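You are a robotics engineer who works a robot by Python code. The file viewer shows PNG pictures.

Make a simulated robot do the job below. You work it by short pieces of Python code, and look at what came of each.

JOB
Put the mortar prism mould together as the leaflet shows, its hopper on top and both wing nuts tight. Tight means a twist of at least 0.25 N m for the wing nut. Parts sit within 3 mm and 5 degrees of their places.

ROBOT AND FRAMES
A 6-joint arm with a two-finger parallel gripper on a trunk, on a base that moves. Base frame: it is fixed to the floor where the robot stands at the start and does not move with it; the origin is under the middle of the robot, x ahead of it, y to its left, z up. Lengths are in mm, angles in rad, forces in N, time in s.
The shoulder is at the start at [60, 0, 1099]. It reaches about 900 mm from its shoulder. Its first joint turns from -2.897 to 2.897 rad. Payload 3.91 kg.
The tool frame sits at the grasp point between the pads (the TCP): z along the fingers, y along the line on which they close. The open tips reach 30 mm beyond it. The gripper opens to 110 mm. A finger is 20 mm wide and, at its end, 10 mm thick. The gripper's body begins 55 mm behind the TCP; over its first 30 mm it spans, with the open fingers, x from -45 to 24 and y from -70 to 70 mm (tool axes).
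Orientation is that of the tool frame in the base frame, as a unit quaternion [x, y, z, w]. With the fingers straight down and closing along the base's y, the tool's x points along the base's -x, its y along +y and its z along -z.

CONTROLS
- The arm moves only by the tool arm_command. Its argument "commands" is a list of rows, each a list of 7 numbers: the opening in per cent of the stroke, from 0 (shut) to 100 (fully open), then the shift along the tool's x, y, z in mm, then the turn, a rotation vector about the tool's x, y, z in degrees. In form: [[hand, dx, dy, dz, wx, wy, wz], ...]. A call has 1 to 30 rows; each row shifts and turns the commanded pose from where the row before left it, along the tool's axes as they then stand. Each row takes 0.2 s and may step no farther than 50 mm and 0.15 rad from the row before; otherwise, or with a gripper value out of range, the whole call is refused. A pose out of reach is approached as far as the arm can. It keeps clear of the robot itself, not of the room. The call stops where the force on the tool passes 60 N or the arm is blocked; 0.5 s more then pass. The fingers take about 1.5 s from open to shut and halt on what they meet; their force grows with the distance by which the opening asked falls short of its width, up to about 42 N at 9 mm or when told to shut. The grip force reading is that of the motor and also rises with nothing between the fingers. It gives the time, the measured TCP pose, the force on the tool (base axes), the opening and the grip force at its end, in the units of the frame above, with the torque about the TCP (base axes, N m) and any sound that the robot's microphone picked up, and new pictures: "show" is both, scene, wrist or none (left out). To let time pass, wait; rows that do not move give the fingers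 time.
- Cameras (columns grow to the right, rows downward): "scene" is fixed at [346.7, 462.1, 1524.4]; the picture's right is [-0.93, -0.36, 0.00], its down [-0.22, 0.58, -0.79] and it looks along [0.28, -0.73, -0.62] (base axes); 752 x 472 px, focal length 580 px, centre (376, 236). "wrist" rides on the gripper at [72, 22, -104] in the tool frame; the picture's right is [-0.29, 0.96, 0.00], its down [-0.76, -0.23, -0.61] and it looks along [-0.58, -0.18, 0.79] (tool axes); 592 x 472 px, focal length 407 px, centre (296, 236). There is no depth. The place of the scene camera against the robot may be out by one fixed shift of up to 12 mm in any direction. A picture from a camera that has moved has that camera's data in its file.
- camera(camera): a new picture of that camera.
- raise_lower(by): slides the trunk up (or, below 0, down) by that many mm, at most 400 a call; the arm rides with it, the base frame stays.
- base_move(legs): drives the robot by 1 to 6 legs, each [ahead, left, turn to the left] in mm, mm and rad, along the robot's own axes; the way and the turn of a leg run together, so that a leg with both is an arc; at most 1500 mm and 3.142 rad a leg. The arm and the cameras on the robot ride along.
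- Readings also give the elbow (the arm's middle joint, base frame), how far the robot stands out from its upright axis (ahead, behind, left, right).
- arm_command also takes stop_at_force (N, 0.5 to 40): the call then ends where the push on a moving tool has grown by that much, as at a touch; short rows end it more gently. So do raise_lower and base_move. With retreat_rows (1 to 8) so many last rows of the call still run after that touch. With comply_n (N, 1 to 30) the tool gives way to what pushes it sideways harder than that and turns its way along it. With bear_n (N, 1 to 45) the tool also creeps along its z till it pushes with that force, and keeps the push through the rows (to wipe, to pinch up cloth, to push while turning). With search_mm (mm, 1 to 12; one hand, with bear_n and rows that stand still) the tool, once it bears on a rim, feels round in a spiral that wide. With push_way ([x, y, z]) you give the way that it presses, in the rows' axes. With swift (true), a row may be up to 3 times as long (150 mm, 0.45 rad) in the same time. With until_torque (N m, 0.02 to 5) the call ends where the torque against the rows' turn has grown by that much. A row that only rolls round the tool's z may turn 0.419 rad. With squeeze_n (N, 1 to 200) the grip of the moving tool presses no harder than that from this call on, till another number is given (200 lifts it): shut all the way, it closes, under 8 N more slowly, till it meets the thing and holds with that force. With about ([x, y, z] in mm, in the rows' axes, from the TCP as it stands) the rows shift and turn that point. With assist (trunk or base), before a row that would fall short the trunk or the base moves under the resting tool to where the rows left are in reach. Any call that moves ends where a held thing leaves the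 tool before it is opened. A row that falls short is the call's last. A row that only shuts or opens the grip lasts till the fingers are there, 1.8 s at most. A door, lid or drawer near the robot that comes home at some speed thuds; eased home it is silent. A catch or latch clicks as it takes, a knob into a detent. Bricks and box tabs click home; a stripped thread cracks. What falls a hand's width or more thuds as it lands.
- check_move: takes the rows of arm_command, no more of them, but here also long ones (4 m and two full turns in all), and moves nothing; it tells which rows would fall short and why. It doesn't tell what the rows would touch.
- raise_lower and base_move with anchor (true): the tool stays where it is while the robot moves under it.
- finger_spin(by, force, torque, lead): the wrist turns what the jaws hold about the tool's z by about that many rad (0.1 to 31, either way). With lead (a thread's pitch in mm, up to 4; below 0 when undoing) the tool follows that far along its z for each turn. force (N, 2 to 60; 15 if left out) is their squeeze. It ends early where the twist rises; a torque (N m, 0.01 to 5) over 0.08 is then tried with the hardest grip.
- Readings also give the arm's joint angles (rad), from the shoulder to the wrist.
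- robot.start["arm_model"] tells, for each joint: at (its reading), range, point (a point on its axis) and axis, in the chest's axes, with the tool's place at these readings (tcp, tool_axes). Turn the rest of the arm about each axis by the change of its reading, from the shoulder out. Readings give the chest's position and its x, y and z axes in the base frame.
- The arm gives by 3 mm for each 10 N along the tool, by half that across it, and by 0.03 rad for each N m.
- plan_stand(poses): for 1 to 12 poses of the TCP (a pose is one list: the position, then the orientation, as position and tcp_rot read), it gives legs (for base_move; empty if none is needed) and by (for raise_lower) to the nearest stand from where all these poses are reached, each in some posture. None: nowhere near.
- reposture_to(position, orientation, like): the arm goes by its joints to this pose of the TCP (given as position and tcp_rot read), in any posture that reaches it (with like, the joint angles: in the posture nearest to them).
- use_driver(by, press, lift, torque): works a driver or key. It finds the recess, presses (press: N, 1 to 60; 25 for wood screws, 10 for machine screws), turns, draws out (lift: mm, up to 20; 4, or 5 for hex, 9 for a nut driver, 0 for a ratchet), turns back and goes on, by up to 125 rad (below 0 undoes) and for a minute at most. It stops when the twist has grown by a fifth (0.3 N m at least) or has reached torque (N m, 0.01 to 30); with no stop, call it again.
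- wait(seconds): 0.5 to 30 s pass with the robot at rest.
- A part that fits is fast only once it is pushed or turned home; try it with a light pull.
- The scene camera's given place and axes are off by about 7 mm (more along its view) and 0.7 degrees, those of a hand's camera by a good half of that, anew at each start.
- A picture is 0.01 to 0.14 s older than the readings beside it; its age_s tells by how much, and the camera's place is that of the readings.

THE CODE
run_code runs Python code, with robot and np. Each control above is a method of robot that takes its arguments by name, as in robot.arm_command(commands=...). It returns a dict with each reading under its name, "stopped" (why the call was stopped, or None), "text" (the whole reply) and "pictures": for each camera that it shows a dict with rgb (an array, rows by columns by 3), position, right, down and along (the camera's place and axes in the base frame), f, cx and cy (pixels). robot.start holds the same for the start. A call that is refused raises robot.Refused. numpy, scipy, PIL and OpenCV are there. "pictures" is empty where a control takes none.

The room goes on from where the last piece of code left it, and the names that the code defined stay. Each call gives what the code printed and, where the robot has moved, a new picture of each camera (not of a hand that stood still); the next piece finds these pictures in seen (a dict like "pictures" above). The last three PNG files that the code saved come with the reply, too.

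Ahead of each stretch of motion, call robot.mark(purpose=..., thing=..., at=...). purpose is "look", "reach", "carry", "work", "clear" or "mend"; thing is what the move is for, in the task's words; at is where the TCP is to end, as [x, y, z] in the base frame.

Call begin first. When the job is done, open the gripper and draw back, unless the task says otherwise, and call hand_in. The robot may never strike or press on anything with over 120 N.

Request:
begin()

```text
The code runs in /workdir/runs/start0.
time: 0.0
position: [237.8, -366.5, 1155.1]
tcp_rot: [-0.001, 1.0, -0.001, 0.0]
ft_force: [-0.2, -0.5, -0.4]
wrist_torque: [-0.01, 0.02, -0.02]
opening: 109.9
grasp_force: 0.1
joint angles: [1.119, 0.311, 0.0, 1.456, 0.0, 1.375, -1.119]
elbow: [96.3, -76.5, 1456.2]
trunk travel left (down, up): [-539.0, 51.0]
robot x, y, heading: [3.0, -0.5, -0.004]
stands out: [296.0, 296.0, 296.0, 436.0]
chest position: [0.1, -1.3, 1098.6]
chest axes: [[1.0, 0.0, -0.0001], [0.0, 1.0, 0.0003], [0.0001, -0.0003, 1.0]]
at 0 s; pictures: scene, wrist
```

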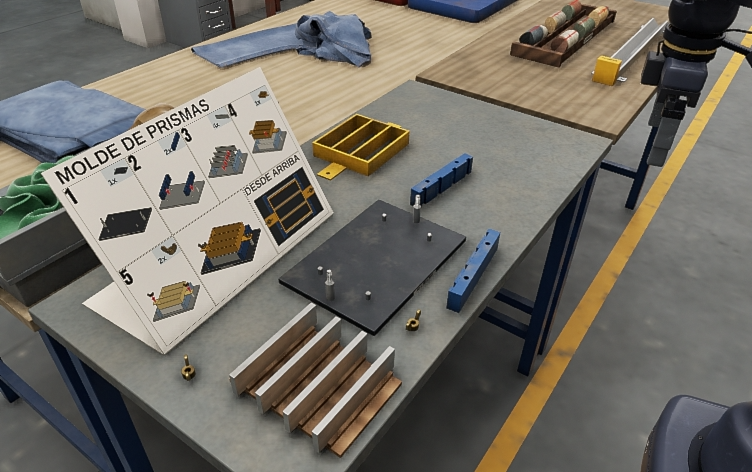

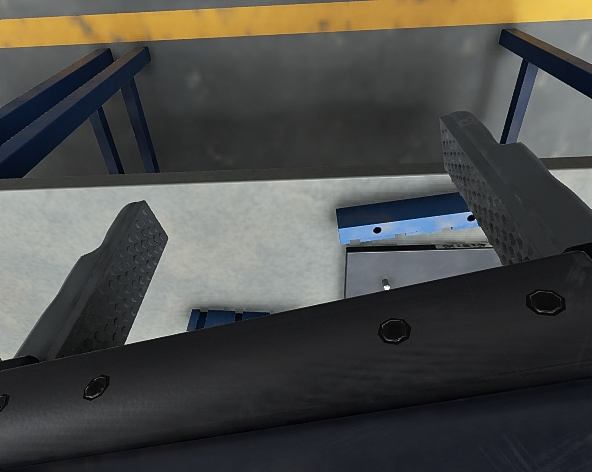

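```python
from PIL import Image
import cv2
print(robot.start.keys())
for k,v in robot.start.items():
    if k not in('pictures','text'): print(k,v)
for n,p in robot.start['pictures'].items():
    print(n,{k:v for k,v in p.items() if k!='rgb'})
S0=robot.start['pictures']['scene'];W0=robot.start['pictures']['wrist']
def crop(p,box,s,name):
    im=Image.fromarray(p['rgb'] if isinstance(p,dict) else p).crop(box)
    im=im.resize((int(im.width*s),int(im.height*s)),Image.LANCZOS); im.save(name)
crop(S0,(30,50,350,360),4,'a.png')
crop(S0,(270,100,520,350),5,'b.png')
crop(S0,(160,280,440,472),5,'c.png')
```

```text
dict_keys(['stopped', 'text', 'time', 'position', 'tcp_rot', 'ft_force', 'wrist_torque', 'opening', 'grasp_force', 'joint angles', 'elbow', 'trunk travel left (down, up)', 'robot x, y, heading', 'stands out', 'chest position', 'chest axes', 'pictures', 'arm_model'])
stopped None
time 0.0
position [237.8, -366.5, 1155.1]
tcp_rot [-0.001, 1.0, -0.001, 0.0]
ft_force [-0.2, -0.5, -0.4]
wrist_torque [-0.01, 0.02, -0.02]
opening 109.9
grasp_force 0.1
joint angles [1.119, 0.311, 0.0, 1.456, 0.0, 1.375, -1.119]
elbow [96.3, -76.5, 1456.2]
trunk travel left (down, up) [-539.0, 51.0]
robot x, y, heading [3.0, -0.5, -0.004]
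stands out [296.0, 296.0, 296.0, 436.0]
chest position [0.1, -1.3, 1098.6]
chest axes [[1.0, 0.0, -0.0001], [0.0, 1.0, 0.0003], [0.0001, -0.0003, 1.0]]
arm_model {'at': [1.11823, 0.31067, 0.0, 1.45491, 0.0, 1.37584, -1.11823], 'range': [[-2.86234, 2.86234], [-1.46608, 2.05949], [0.0, 0.0], [0.03491, 2.6529], [-2.86234, 2.86234], [-2.00713, 2.00713], [-3.00197, 3.00197]], 'point': [[59.9, 0.3, -165.5], [59.9, 0.3, 0.2], [74.5, -29.7, 104.1], [96.1, -74.0, 355.9], [139.7, -163.7, 305.7], [237.7, -365.3, 261.5], [237.7, -365.3, 191.5]], 'axis': [[0.0001, -0.0003, -1.0], [0.8993, 0.4373, -0.0001], [0.0, 0.0, 0.0], [0.8993, 0.4373, -0.0001], [0.429, -0.8824, -0.1934], [0.8993, 0.4373, -0.0001], [0.0, -0.0004, -1.0]], 'slides': [False, False, False, False, False, False, False], 'tcp': [237.7, -365.3, 56.5], 'tool_axes': [[-1.0, -0.0001, 0.0], [-0.0001, 1.0, -0.0004], [0.0, -0.0004, -1.0]]}
scene {'position': array([ 346.7,  462.1, 1524.4]), 'right': array([-0.9346, -0.3558,  0.    ]), 'down': array([-0.2201,  0.5779, -0.7858]), 'along': array([ 0.2796, -0.7344, -0.6184]), 'f': 579.7, 'cx': 376.0, 'cy': 236.0, 'age_s': 0.057}
wrist {'position': array([ 166.6, -343.9, 1257.6]), 'right': array([ 2.888e-01,  9.574e-01, -4.000e-04]), 'down': array([ 0.7599, -0.229 ,  0.6084]), 'along': array([ 0.5824, -0.1761, -0.7935]), 'f': 406.9, 'cx': 296.0, 'cy': 236.0, 'age_s': 0.016}
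at 0 s; pictures: a.png, b.png, c.png
```

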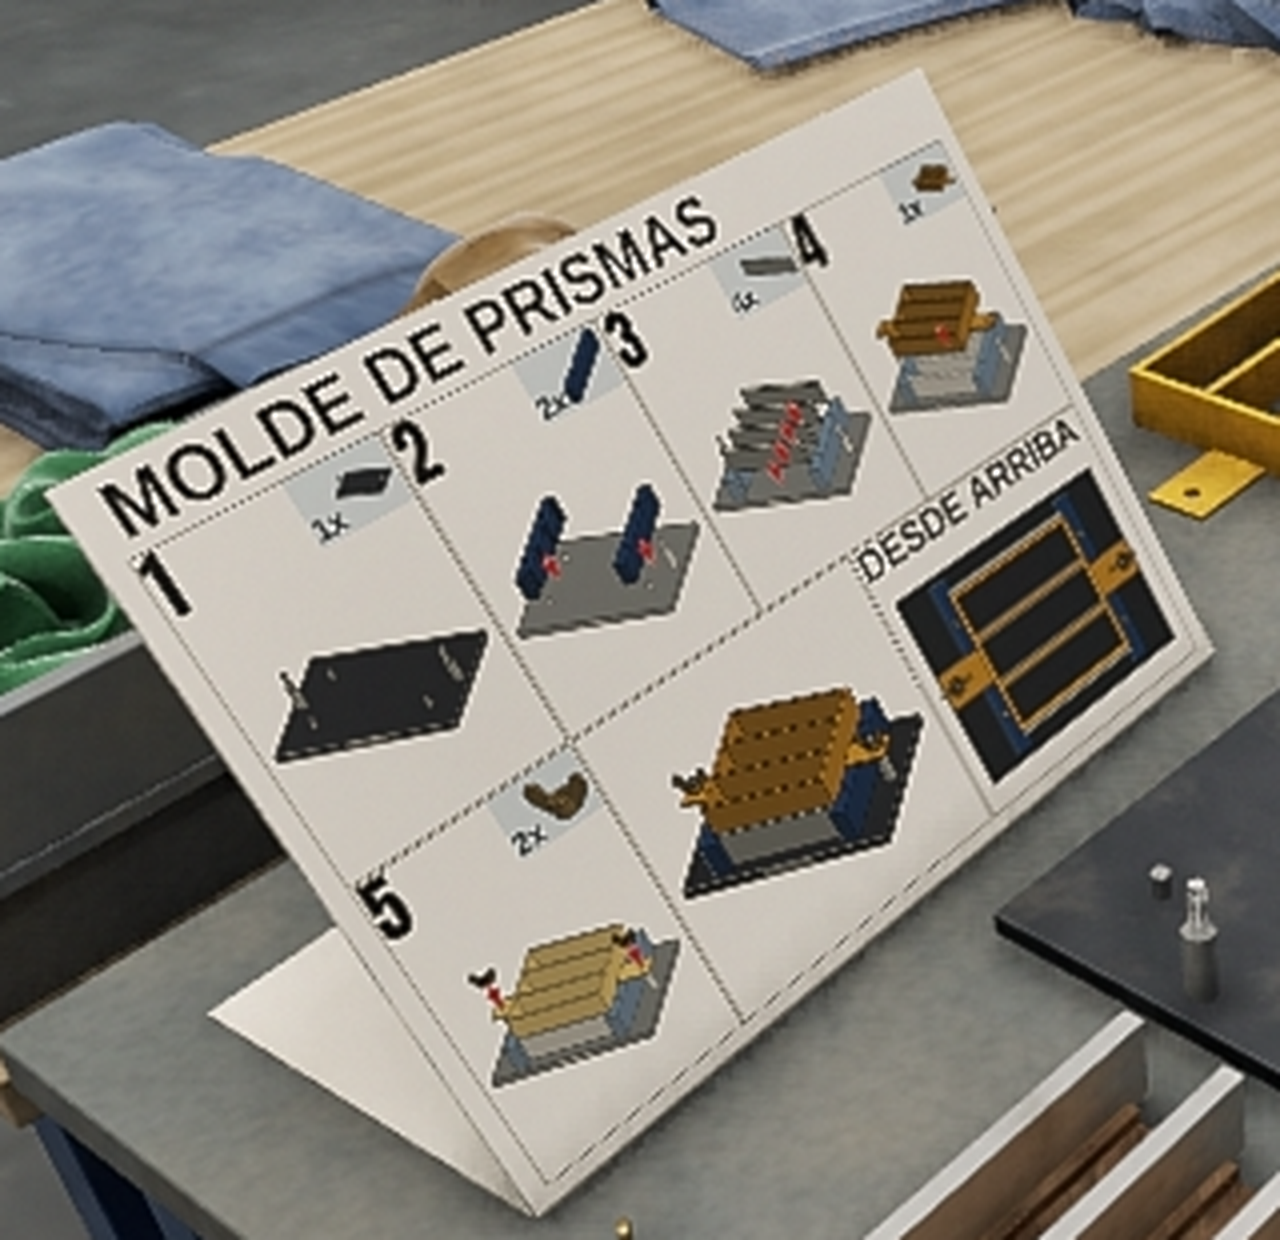

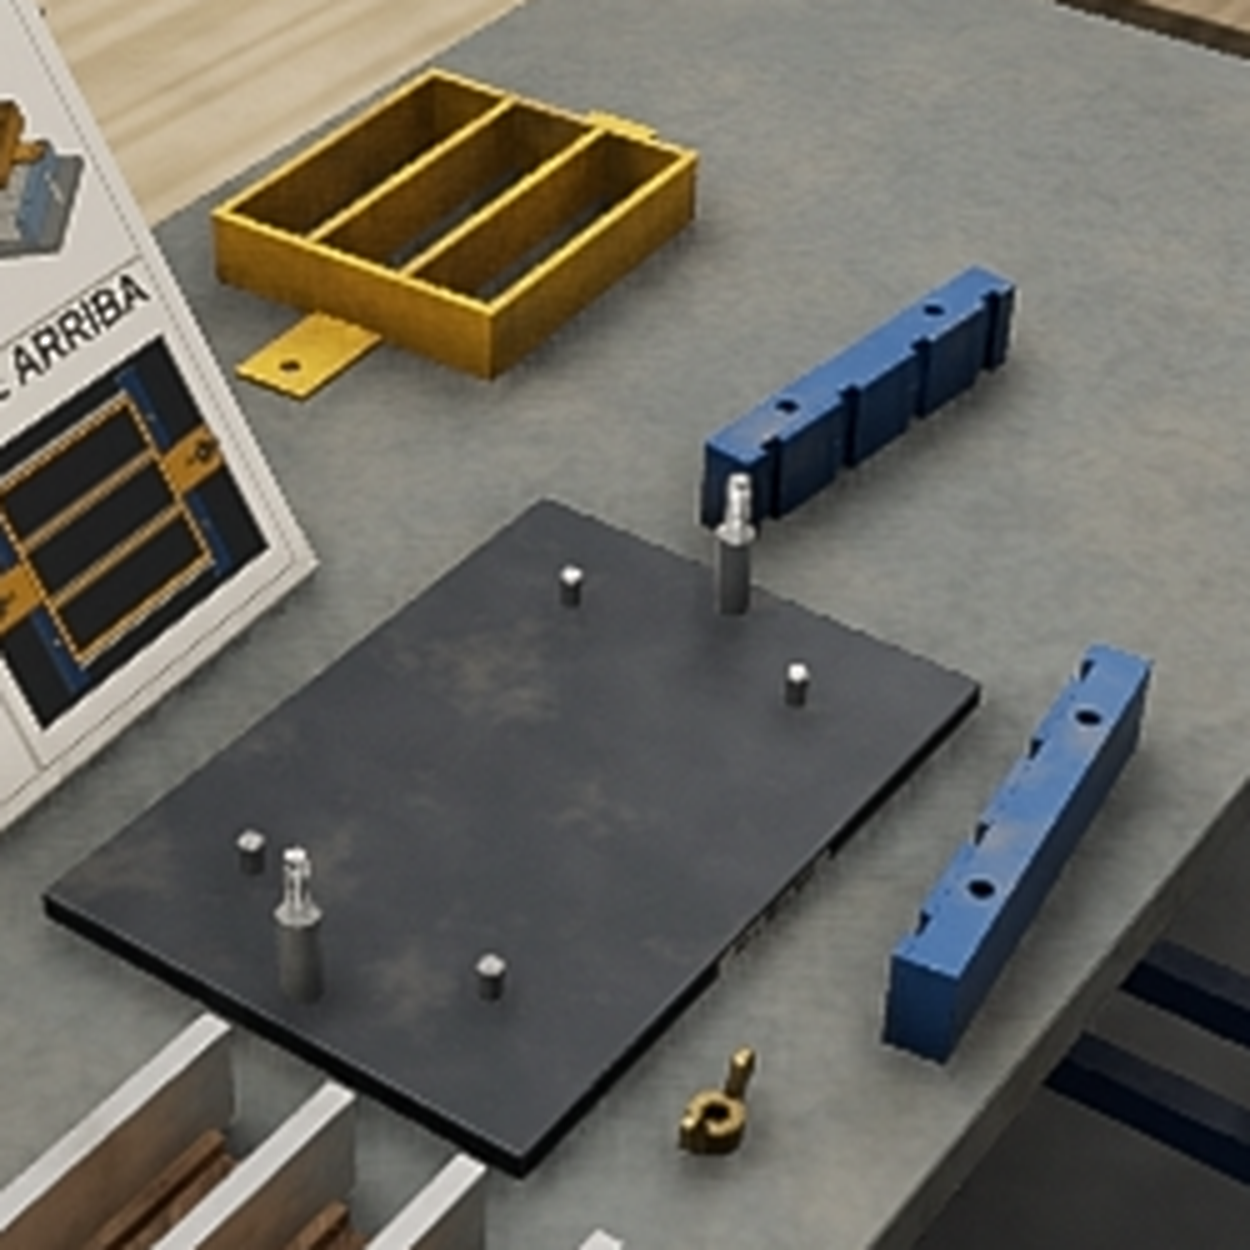

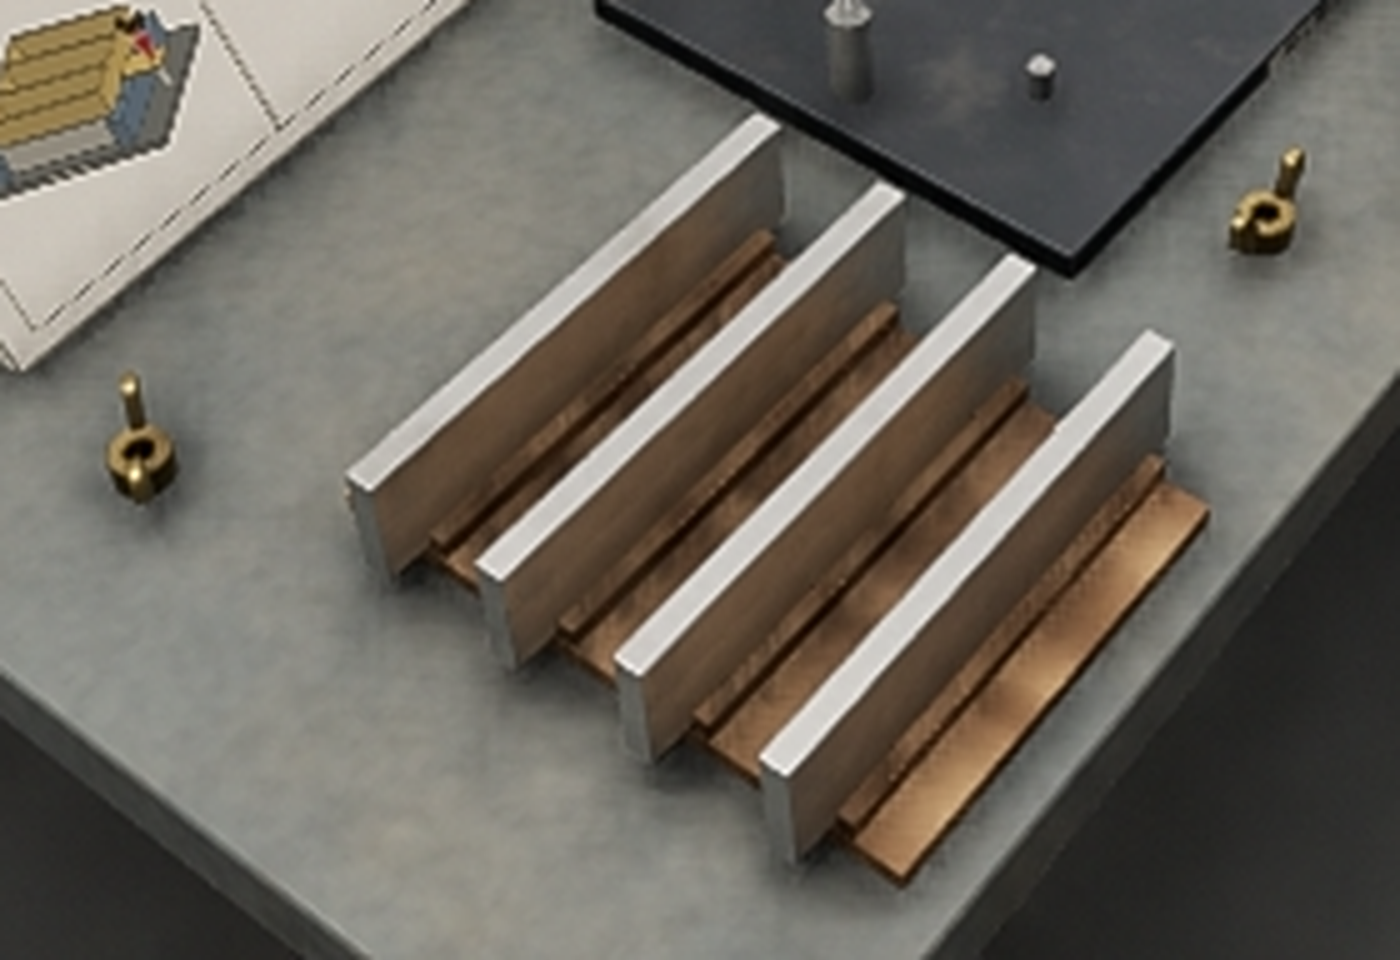

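```python
def avgpic(cam,n=6):
    ps=[robot.camera(camera=cam)['pictures'][cam] for i in range(n)]
    p=dict(ps[-1]); p['rgb']=np.clip(np.mean([q['rgb'].astype(float) for q in ps],0)+.5,0,255).astype(np.uint8); return p
S0=avgpic('scene',8);W0=avgpic('wrist',6)
src=np.float32([[30+47/4,50+490/4],[30+918/4,50+68/4],[30+1214/4,50+652/4],[30+537/4,50+1216/4]])
dst=np.float32([[0,0],[1500,0],[1500,1060],[0,1060]])
M=cv2.getPerspectiveTransform(src-.5,dst)
Image.fromarray(cv2.warpPerspective(S0['rgb'],M,(1500,1060),flags=cv2.INTER_CUBIC)).save('a.png')
crop(W0,(320,170,520,310),6,'b.png')
crop(W0,(170,280,300,350),8,'c.png')
print(robot.camera(camera='scene')['text'])
```

```text
taken
at 0 s; pictures: a.png, b.png, c.png
```

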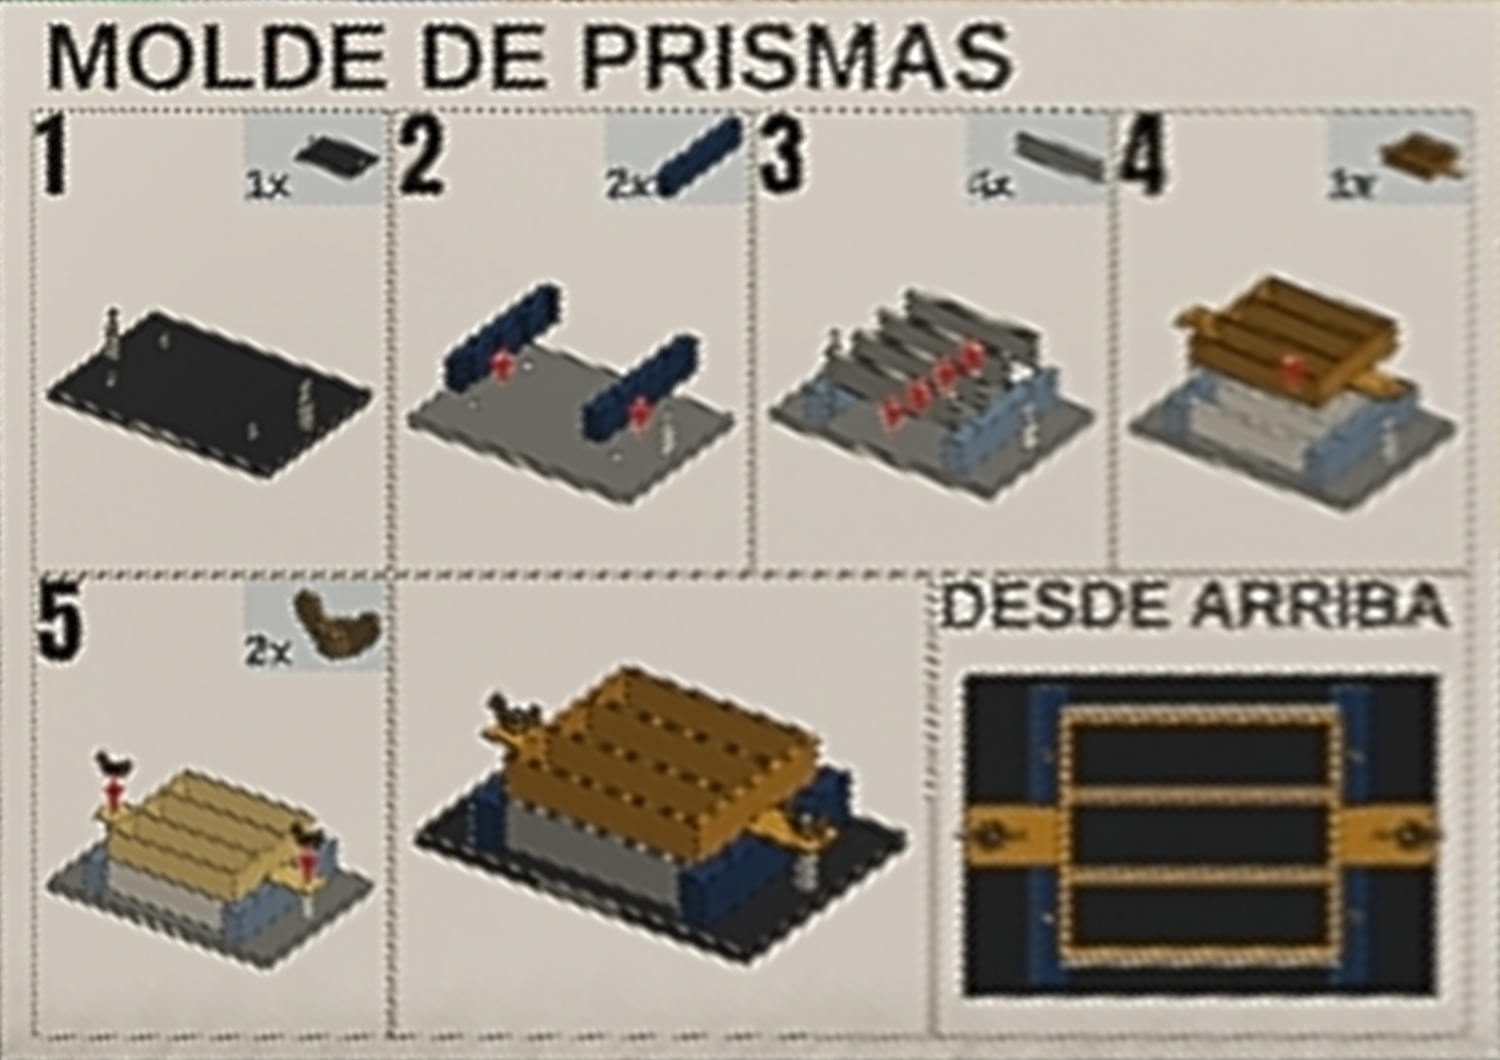

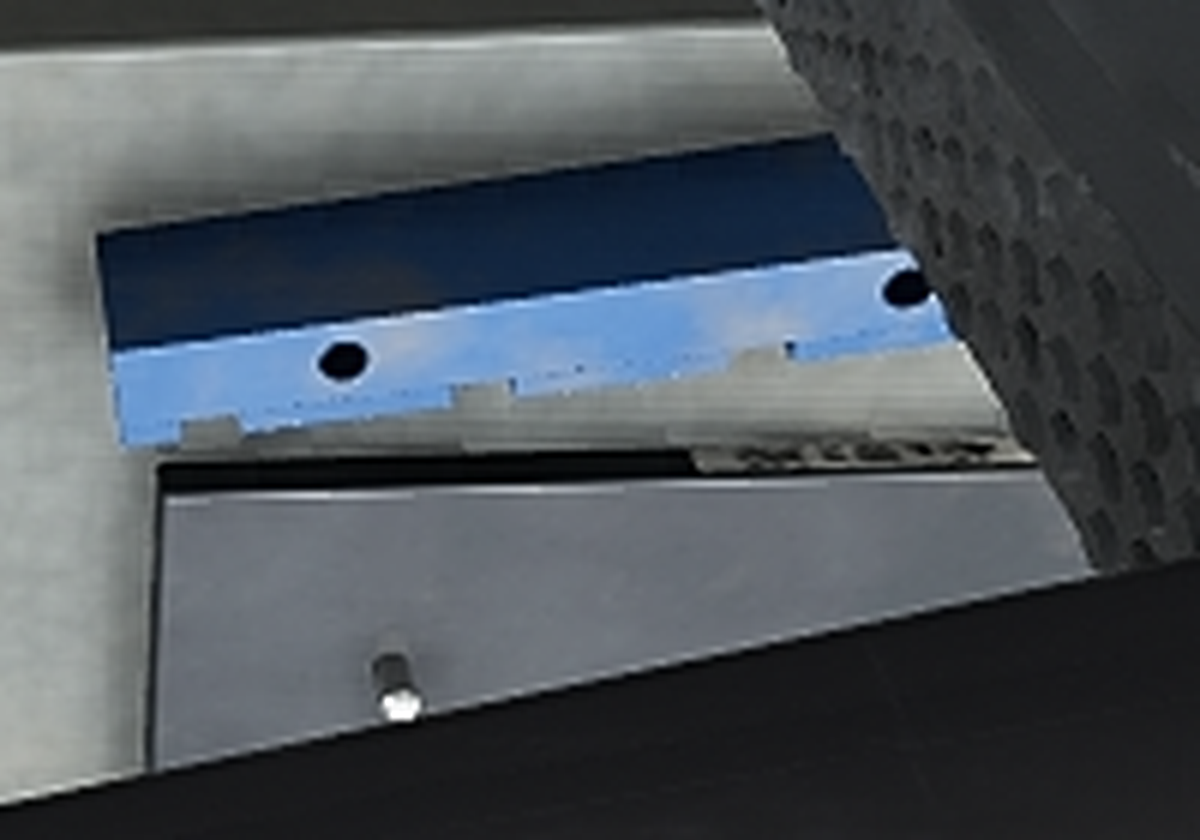

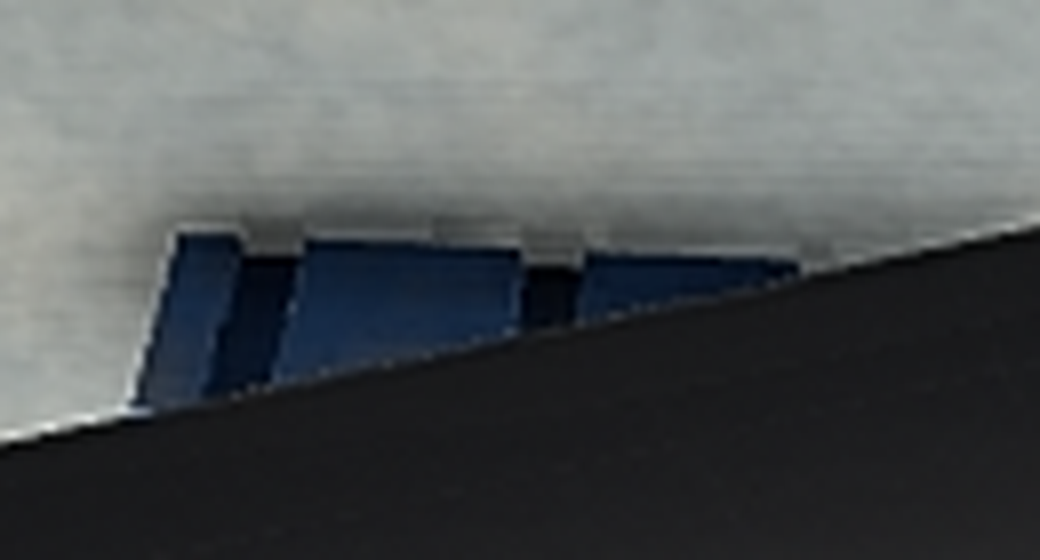

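```python
from scipy.spatial.transform import Rotation as Rot
def ray(p,u,v):
    d=np.array(p['along'])+np.array(p['right'])*(u-p['cx'])/p['f']+np.array(p['down'])*(v-p['cy'])/p['f']
    return np.array(p['position'],float),d/np.linalg.norm(d)
def onz(p,u,v,z):
    o,d=ray(p,u,v); return o+d*(z-o[2])/d[2]
def proj(p,X):
    X=np.atleast_2d(X)-np.array(p['position']); z=X@np.array(p['along'])
    return np.c_[p['cx']+p['f']*(X@np.array(p['right']))/z,p['cy']+p['f']*(X@np.array(p['down']))/z]
def tri(obs):
    A=np.zeros((3,3));b=np.zeros(3);rs=[]
    for p,u,v in obs:
        o,d=ray(p,u,v);P=np.eye(3)-np.outer(d,d);A+=P;b+=P@o;rs.append((o,P))
    X=np.linalg.solve(A,b); return X,[round(float(np.linalg.norm(P@(X-o))),1) for o,P in rs]
np.set_printoptions(precision=2,suppress=True,linewidth=150)
sb=lambda x,y:(S0,270+x/5,100+y/5)
sc=lambda x,y:(S0,160+x/5,280+y/5)
wb=lambda x,y:(W0,320+x/6,170+y/6)
print('hole1',tri([sb(1088,717),wb(343,360)]))
print('hole2',tri([sb(981,888),wb(907,287)]))
print('pin top',tri([sb(797,672),wb(402,706)]))
print('base corner top',tri([sb(980,682),wb(163,497)]))
print('endA top corner',tri([sb(1152,660),wb(112,353)]))
print('endB bottom corner',tri([sb(1008,358),(W0,170+178/8,280+232/8)]))
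print('endB top corner',tri([sb(1015,285),(W0,170+133/8,280+408/8)]))
```

```text
hole1 (array([ 445.64, -334.75,  897.28]), [2.8, 2.8])
hole2 (array([ 458.8 , -235.38,  897.5 ]), [2.5, 2.5])
pin top (array([ 550.13, -338.39,  885.02]), [2.4, 2.4])
base corner top (array([ 491.09, -375.59,  870.03]), [2.8, 2.8])
endA top corner (array([ 431.54, -374.76,  897.34]), [3.0, 3.0])
endB bottom corner (array([ 534.74, -607.17,  864.17]), [2.2, 2.2])
endB top corner (array([ 535.79, -607.31,  901.08]), [3.2, 3.2])
at 0 s; pictures: none, as the robot has not moved
```

```python
T=859
def show(n,s,z): 
    X=onz(*s,z); print(n,X); return X
for n,s in dict(c1=sb(545,498),c2=sb(980,682),c3=sb(522,1158),c4=sb(44,897)).items(): show('base '+n,s,T+10)
for n,s in dict(p1=sb(570,600),p2=sb(796,699),p3=sb(490,992),p4=sb(252,866),s1=sb(733,606),s2=sb(302,992)).items(): show('foot '+n,s,T+10)
for n,s in dict(p1=sb(571,574),p2=sb(797,672),p3=sb(490,964),p4=sb(250,840)).items(): show('top '+n,s,T+24)
for n,s in dict(s1=sb(736,533),s2=sb(298,912)).items(): show('shoulder '+n,s,T+50)
for n,s in dict(s1=sb(739,481),s2=sb(295,856)).items(): show('studtop '+n,s,T+76)
for n,s in dict(h1=sb(1088,717),h2=sb(981,888),a=sb(1152,660),b=sb(1097,645),c=sb(890,958),d=sb(955,978)).items(): show('endA '+n,s,T+40)
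for n,s in dict(h1=sb(933,310),h2=sb(787,405),a=sb(1015,285),b=sb(975,266),c=sb(705,441),d=sb(748,462)).items(): show('endB '+n,s,T+40)
for n,s in dict(a=sb(214,213),b=sb(434,70),c=sb(698,152),d=sb(491,311)).items(): show('hop top '+n,s,T+35)
for n,s in dict(a=sb(218,280),c=sb(695,218),d=sb(491,379)).items(): show('hop bot '+n,s,T)
for n,s in dict(h=sb(290,366),a=sb(236,372),b=sb(300,397)).items(): show('hop ear '+n,s,T+3)
for i,(a,b) in enumerate([((360,481),(768,120)),((491,572),(892,189)),((628,667),(1021,262)),((775,767),(1160,338))]):
    A=onz(*sc(*a),T+45);B=onz(*sc(*b),T+45);print('div',i,A,B,(A+B)/2,np.linalg.norm(A-B),np.degrees(np.arctan2(*(A-B)[1::-1])))
show('nut1',sc(1266,212),T+10);show('nut2',sc(140,450),T+10)
for n,s in dict(a=(S0,30+1214/4,50+652/4),b=(S0,30+537/4,50+1216/4),c=(S0,30+208/4,50+1015/4)).items(): show('leaflet '+n,s,T)
for n,s in dict(a=(S0,612,141),b=(S0,414,80),c=(S0,30,310),d=(S0,346,470)).items(): show('table '+n,s,T)
def ortho(p,z,x0,x1,y0,y1,s,name=None):
    # picture: up = +x, left = +y
    ys=np.arange(y1,y0,-1/s);xs=np.arange(x1,x0,-1/s)
    Y,X=np.meshgrid(ys,xs);uv=proj(p,np.c_[X.ravel(),Y.ravel(),np.full(X.size,z)])-0.5
    im=cv2.remap(p['rgb'],uv[:,0].reshape(X.shape).astype(np.float32),uv[:,1].reshape(X.shape).astype(np.float32),cv2.INTER_CUBIC)
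    if name: Image.fromarray(im).save(name)
    return im
ortho(S0,T+10,350,1000,-800,250,1.4,'a.png');
```

```text
base c1 [ 679.07 -427.64  869.  ]
base c2 [ 488.96 -373.63  869.  ]
base c3 [562.15 -97.03 869.  ]
base c4 [ 753.   -149.02  869.  ]
foot p1 [ 646.31 -367.44  869.  ]
foot p2 [ 548.91 -340.15  869.  ]
foot p3 [ 597.31 -160.02  869.  ]
foot p4 [ 694.69 -187.78  869.  ]
foot s1 [ 587.42 -385.79  869.  ]
foot s2 [ 653.83 -138.5   869.  ]
top p1 [ 645.21 -365.2   883.  ]
top p2 [ 548.74 -338.07  883.  ]
top p3 [ 596.6  -158.52  883.  ]
top p4 [ 693.42 -185.46  883.  ]
shoulder s1 [ 585.33 -377.15  909.  ]
shoulder s2 [ 650.91 -133.76  909.  ]
studtop s1 [ 584.07 -372.98  935.  ]
studtop s2 [ 649.32 -131.15  935.  ]
endA h1 [ 443.1  -329.58  899.  ]
endA h2 [ 456.42 -231.42  899.  ]
endA a [ 428.89 -369.15  899.  ]
endA b [ 448.83 -370.84  899.  ]
endA c [ 475.08 -189.8   899.  ]
endA d [ 453.98 -188.31  899.  ]
endB h1 [ 561.27 -573.18  899.  ]
endB h2 [ 596.95 -481.76  899.  ]
endB a [ 534.09 -605.31  899.  ]
endB b [ 553.72 -614.79  899.  ]
endB c [ 619.32 -445.64  899.  ]
endB d [ 599.26 -437.62  899.  ]
hop top a [ 881.17 -548.91  894.  ]
hop top b [ 843.3  -712.68  894.  ]
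hop top c [ 698.9  -679.03  894.  ]
hop top d [ 736.1  -514.68  894.  ]
hop bot a [ 882.43 -550.24  859.  ]
hop bot c [ 699.51 -680.43  859.  ]
hop bot d [ 737.21 -516.7   859.  ]
hop ear h [ 819.74 -491.3   862.  ]
hop ear a [ 839.3  -478.71  862.  ]
hop ear b [ 805.58 -470.45  862.  ]
div 0 [698.57  73.6  904.  ] [656.11 -86.48 904.  ] [677.34  -6.44 904.  ] 165.61406564558717 75.14359397170757
div 1 [651.55  86.64 904.  ] [609.7  -73.65 904.  ] [630.63   6.5  904.  ] 165.66586688378626 75.36775487422236
div 2 [605.29  99.44 904.  ] [563.71 -60.56 904.  ] [584.5   19.44 904.  ] 165.30587872908285 75.43263250767463
div 3 [558.87 111.86 904.  ] [517.13 -48.1  904.  ] [538.    31.88 904.  ] 165.32010613628333 75.37400690532917
nut1 [ 513.17 -135.9   869.  ]
nut2 [782.37  64.43 869.  ]
leaflet a [ 751.06 -366.49  859.  ]
leaflet b [839.27  45.94 859.  ]
leaflet c [1028.62    6.39  859.  ]
table a [ 258.62 -861.5   859.  ]
table b [  800.56 -1031.17   859.  ]
table c [1096.     47.08  859.  ]
table d [516.76 118.79 859.  ]
at 0 s; pictures: a.png
```

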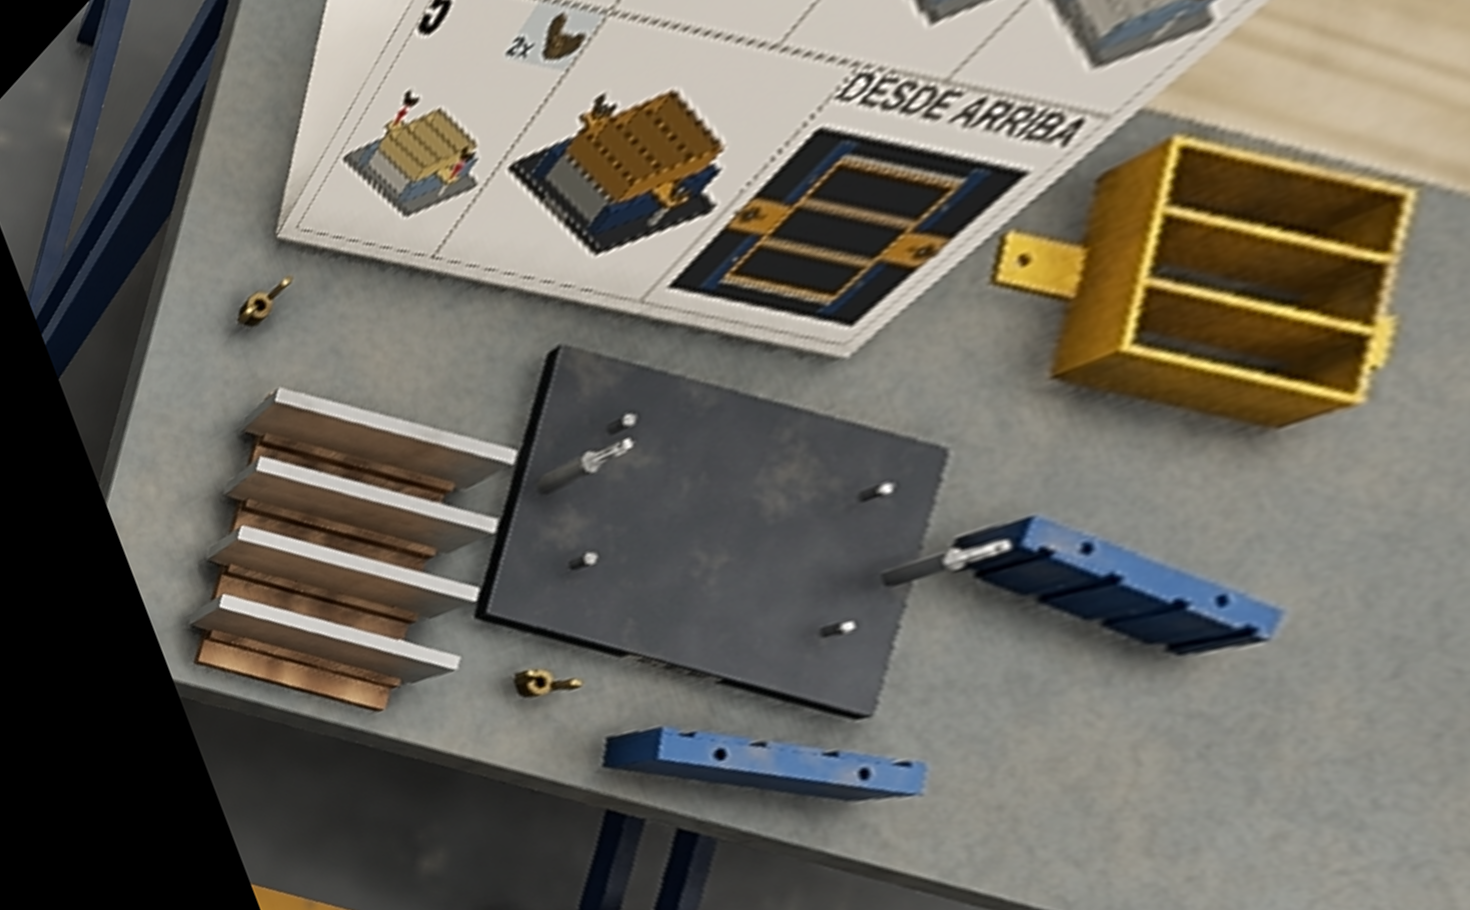

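```python
R0=np.diag([-1.,1,-1])
def Rpsi(d): return Rot.from_euler('z',d,degrees=True).as_matrix()@R0
def Q(d): return list(Rot.from_matrix(Rpsi(d)).as_quat())
P=dict(A=[450,-280,900,82],B=[579,-527,900,69],hop=[790,-614,900,77],hopup=[790,-614,1000,77],d0=[677,-6,905,75],d3=[538,32,905,75],n1=[513,-136,892,75],n2=[782,64,892,-60],s1=[585,-380,950,0],s2=[652,-135,950,0])
for ks in (list(P),[k for k in P if 'hop' not in k],['hop','hopup']):
    r=robot.plan_stand(poses=[P[k][:3]+Q(P[k][3]) for k in ks]);print(ks,r['text'])
for z in (300,800,900,1000):
    print(z,[onz(S0,u,v,z)[:2] for u,v in ((675,396),(730,406),(648,445),(632,470))])
crop(S0,(560,330,752,472),6,'a.png')
crop(S0,(460,0,752,400),3,'b.png')
# legs on floor
for u,v in((108,50),(148,50),(503,33)): print('leg',onz(W0,u,v,0))
for u,v in((525,372),(632,206)): print('leg',onz(S0,u,v,0))
for u,v in((0,189),(440,174)): print('edge',onz(W0,u,v,T))
crop(W0,(0,0,592,472),2.5,'c.png')
```

```text
['A', 'B', 'hop', 'hopup', 'd0', 'd3', 'n1', 'n2', 's1', 's2'] legs: [[300.0, -375.0, 0.0]]
by: -200.0
['A', 'B', 'd0', 'd3', 'n1', 'n2', 's1', 's2'] legs: [[225.0, -75.0, 0.0]]
by: 0.0
['hop', 'hopup'] legs: [[375.0, -300.0, 0.0]]
by: -200.0
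300 [array([ -39.11, -649.62]), array([-166.33, -666.18]), array([  23.15, -478.9 ]), array([  56.21, -399.34])]
800 [array([ 118.44, -195.63]), array([  43.17, -205.43]), array([155.28, -94.63]), array([174.83, -47.56])]
900 [array([ 149.95, -104.84]), array([  85.07, -113.28]), array([181.7 , -17.77]), array([198.56,  22.79])]
1000 [array([181.46, -14.04]), array([126.97, -21.13]), array([208.13,  59.08]), array([222.29,  93.15])]
leg [ 285.86 -946.94   -0.  ]
leg [ 319.18 -836.45    0.  ]
leg [568.   143.45   0.  ]
leg [ 323.43 -848.71    0.  ]
leg [   25.49 -1969.17     0.  ]
edge [ 297.95 -734.48  859.  ]
edge [ 422.4  -255.03  859.  ]
at 0 s; pictures: scene, wrist, a.png, b.png, c.png
```

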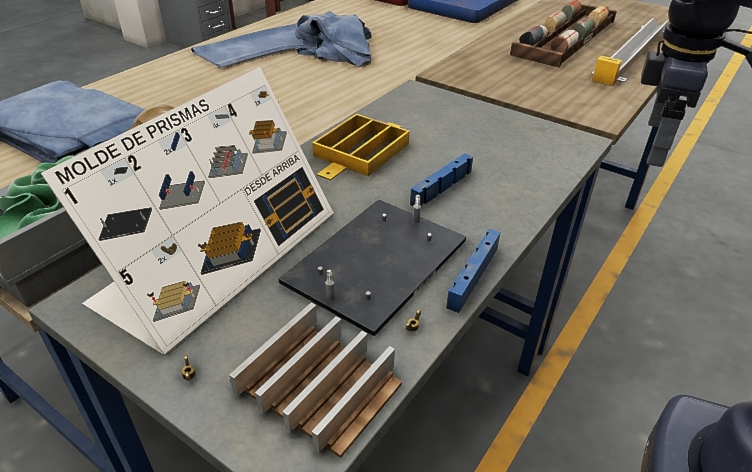

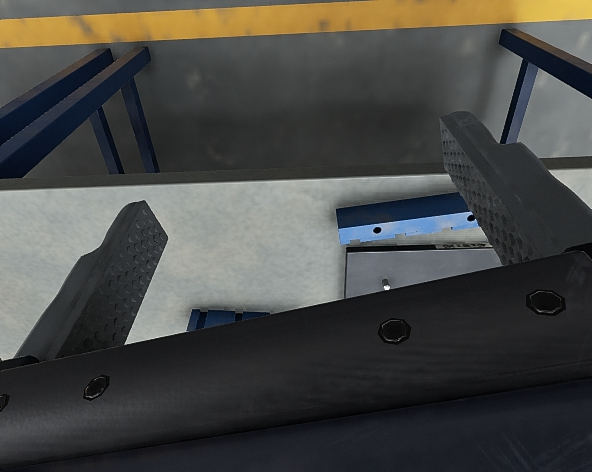

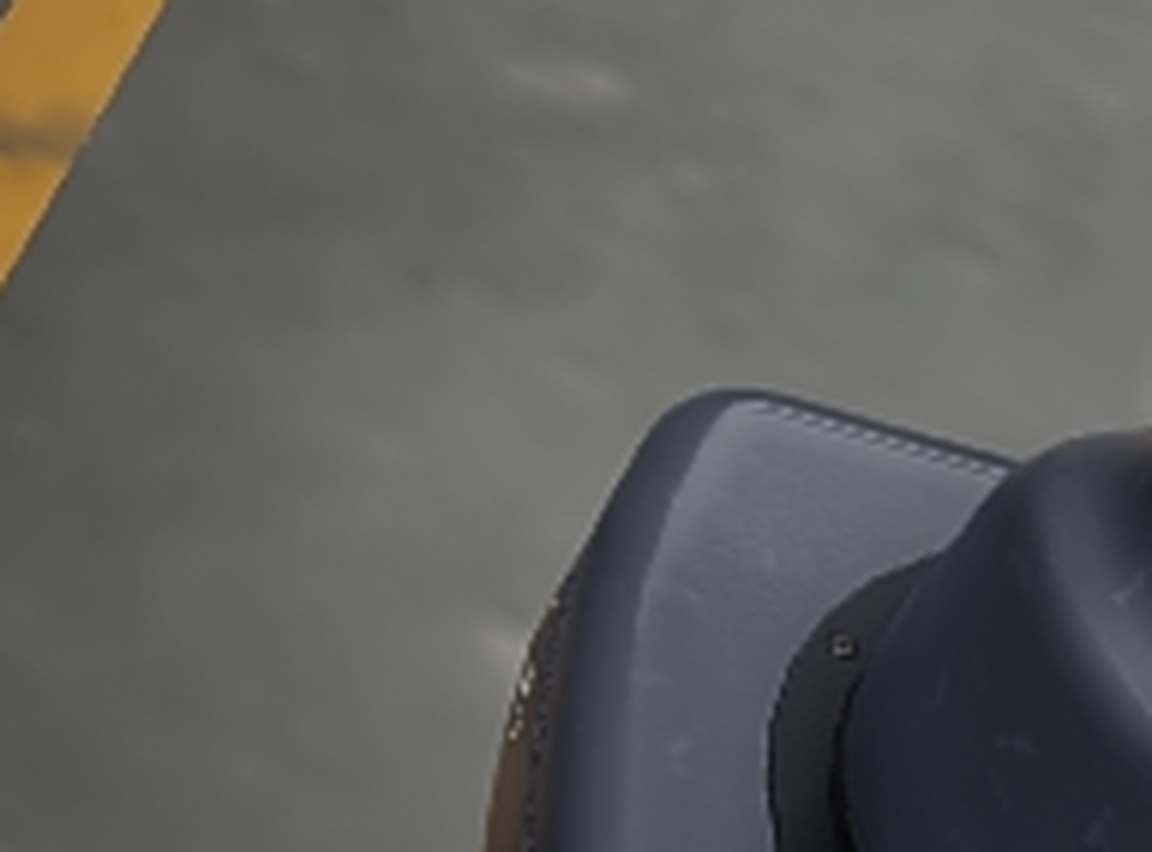

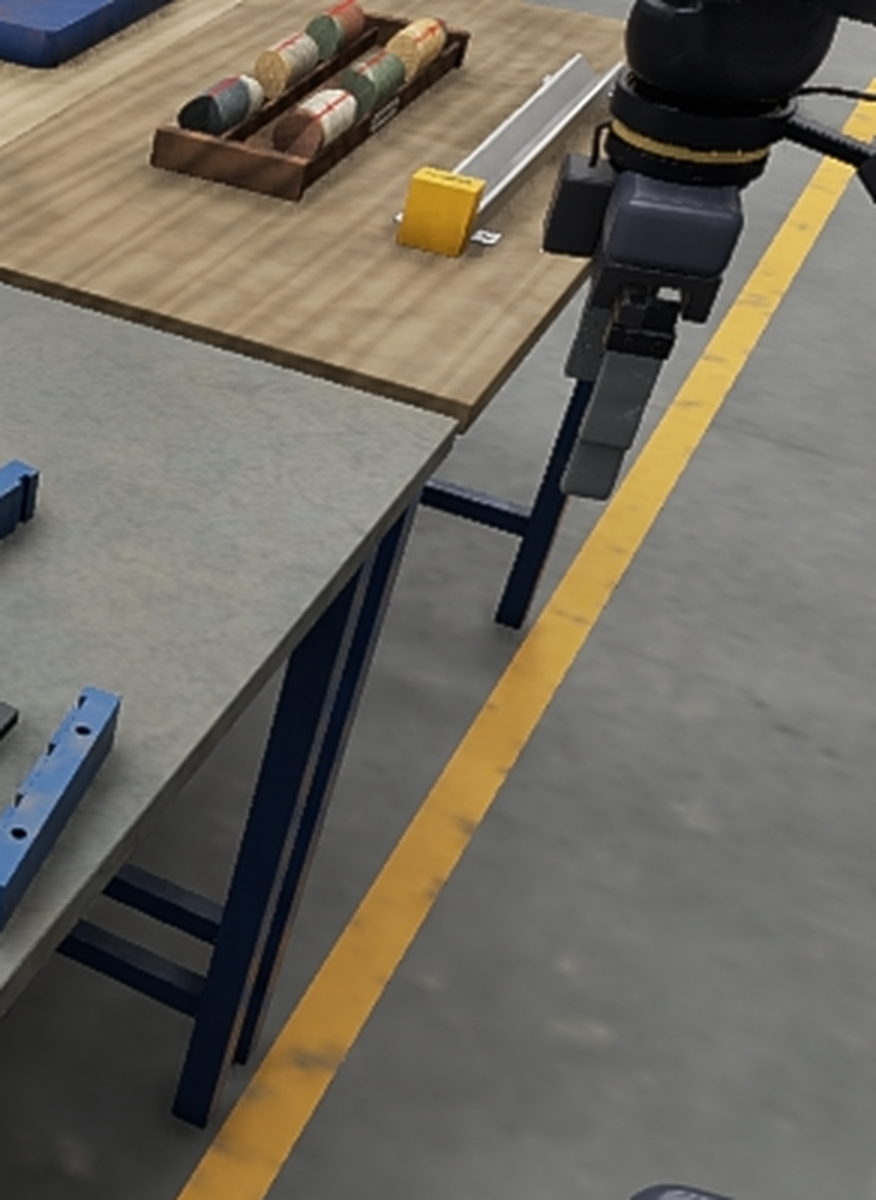

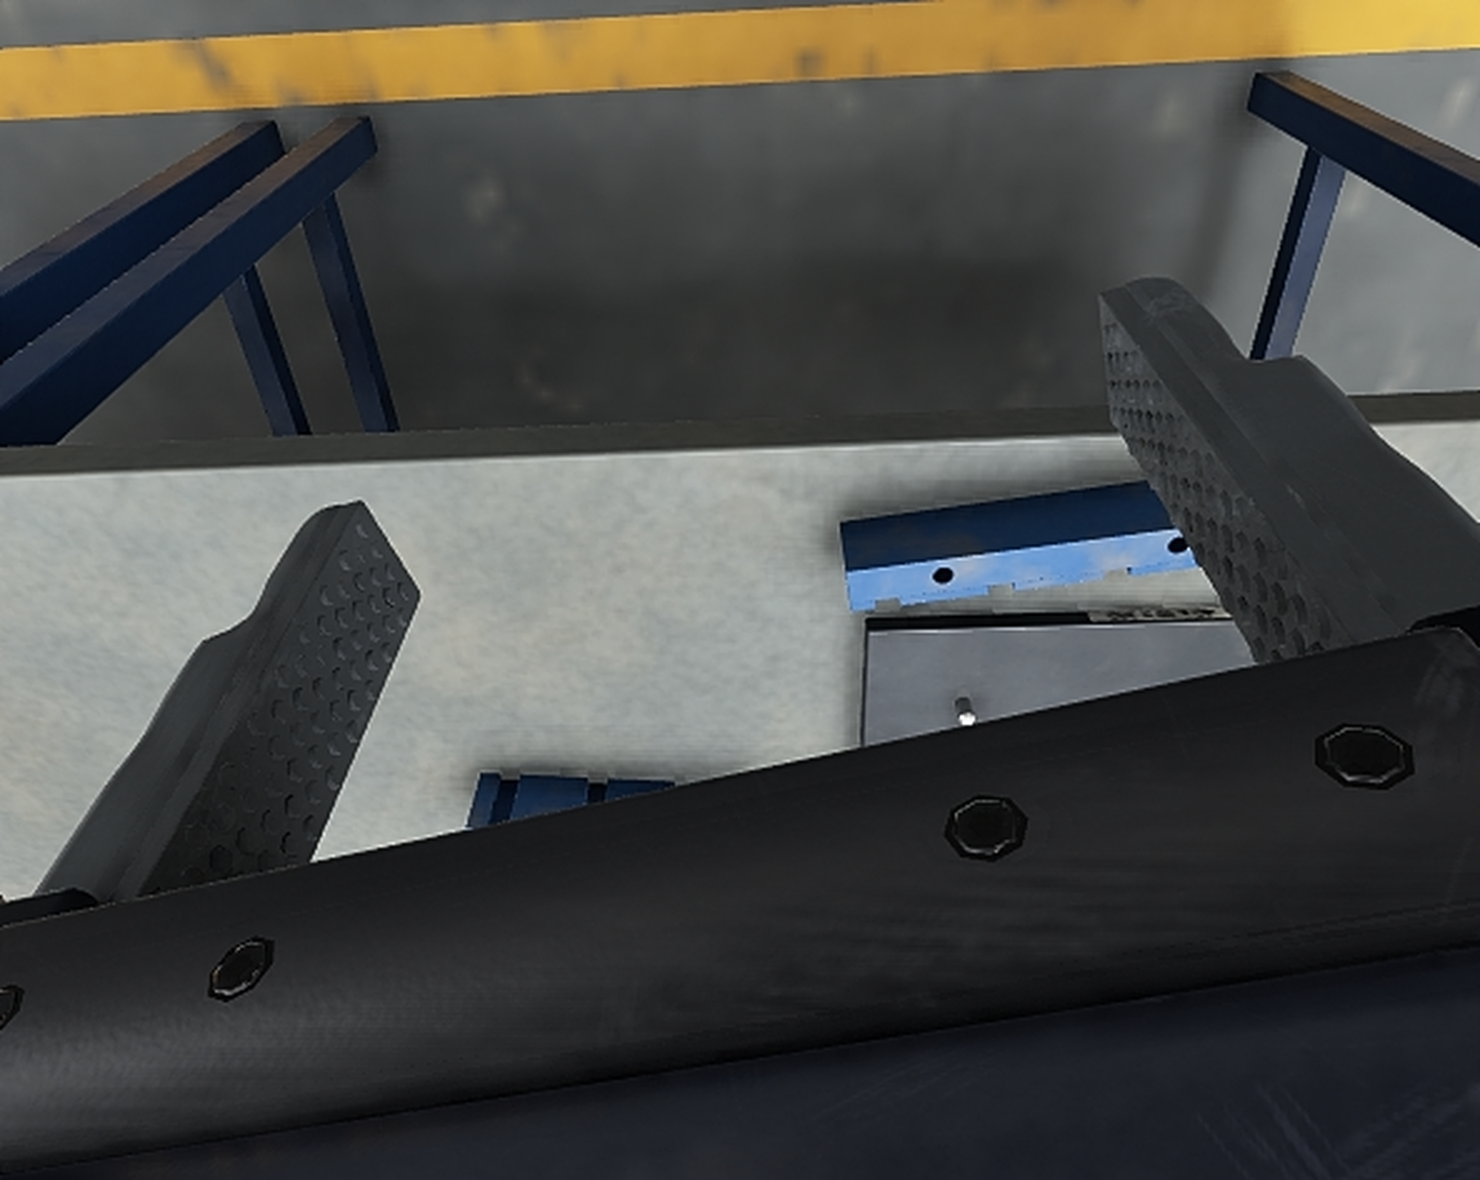

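```python
cur=robot.start
def pose(r): return np.array(r['position'],float),Rot.from_quat(r['tcp_rot']).as_matrix()
def row_between(p0,Ra,p1,Rb,h):
    return [float(h)]+list(map(float,Ra.T@(np.array(p1)-p0)))+list(map(float,Rot.from_matrix(Ra.T@Rb).as_rotvec(degrees=True)))
p0,Ra=pose(cur)
for z in(895,1000):
  for d in (200,240,280,320,600,640,660,680,695):
    a=np.radians(-20)
    r=robot.check_move(commands=[row_between(p0,Ra,[60+d*np.cos(a),d*np.sin(a),z],Rpsi(70),100)])
    print(z,d,r['text'][:230])
for z in (600,700,750,800,850,900,930):
    q=[onz(S0,560+u/6,330+v/6,z)[:2] for u,v in ((482,850),(500,740),(530,650),(575,570))]
    print(z,q,[round(np.linalg.norm(x)) for x in q])
```

```text
895 200 would fall short: row 1 (row 1: the arm would meet the robot's body; short by 59.0 mm and 0.192 rad; the last pose is in reach with the trunk moved by -100.0 mm; with assist the robot looks for a place from which the rows are in r
895 240 every row is in reach
895 280 every row is in reach
895 320 every row is in reach
895 600 every row is in reach
895 640 every row is in reach
895 660 every row is in reach
895 680 every row is in reach
895 695 every row is in reach
1000 200 every row is in reach
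1000 240 every row is in reach
1000 280 every row is in reach
1000 320 every row is in reach
1000 600 every row is in reach
1000 640 every row is in reach
1000 660 every row is in reach
1000 680 every row is in reach
1000 695 would fall short: row 1 (row 1: joint 3 at its end (1 is at the shoulder); short by 7.0 mm and 0.017 rad; the last pose is in reach with the trunk moved by 50.0 mm; with assist the robot looks for a place from which the rows are i
600 [array([ 114.05, -190.11]), array([ 109.86, -228.23]), array([ 102.02, -262.62]), array([  89.53, -296.51])] [222, 253, 282, 310]
700 [array([ 139.21, -119.56]), array([ 135.48, -153.55]), array([ 128.49, -184.22]), array([ 117.35, -214.45])] [184, 205, 225, 244]
750 [array([151.8 , -84.28]), array([ 148.3 , -116.22]), array([ 141.72, -145.02]), array([ 131.26, -173.41])] [174, 188, 203, 217]
800 [array([164.38, -49.  ]), array([161.11, -78.88]), array([ 154.96, -105.82]), array([ 145.17, -132.38])] [172, 179, 188, 196]
850 [array([176.97, -13.72]), array([173.92, -41.54]), array([168.19, -66.62]), array([159.08, -91.35])] [177, 179, 181, 183]
900 [array([189.55,  21.55]), array([186.73,  -4.2 ]), array([181.43, -27.42]), array([172.99, -50.32])] [191, 187, 183, 180]
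930 [array([197.1 ,  42.72]), array([194.41,  18.21]), array([189.37,  -3.9 ]), array([181.34, -25.7 ])] [202, 195, 189, 183]
at 0 s; pictures: scene, wrist
```

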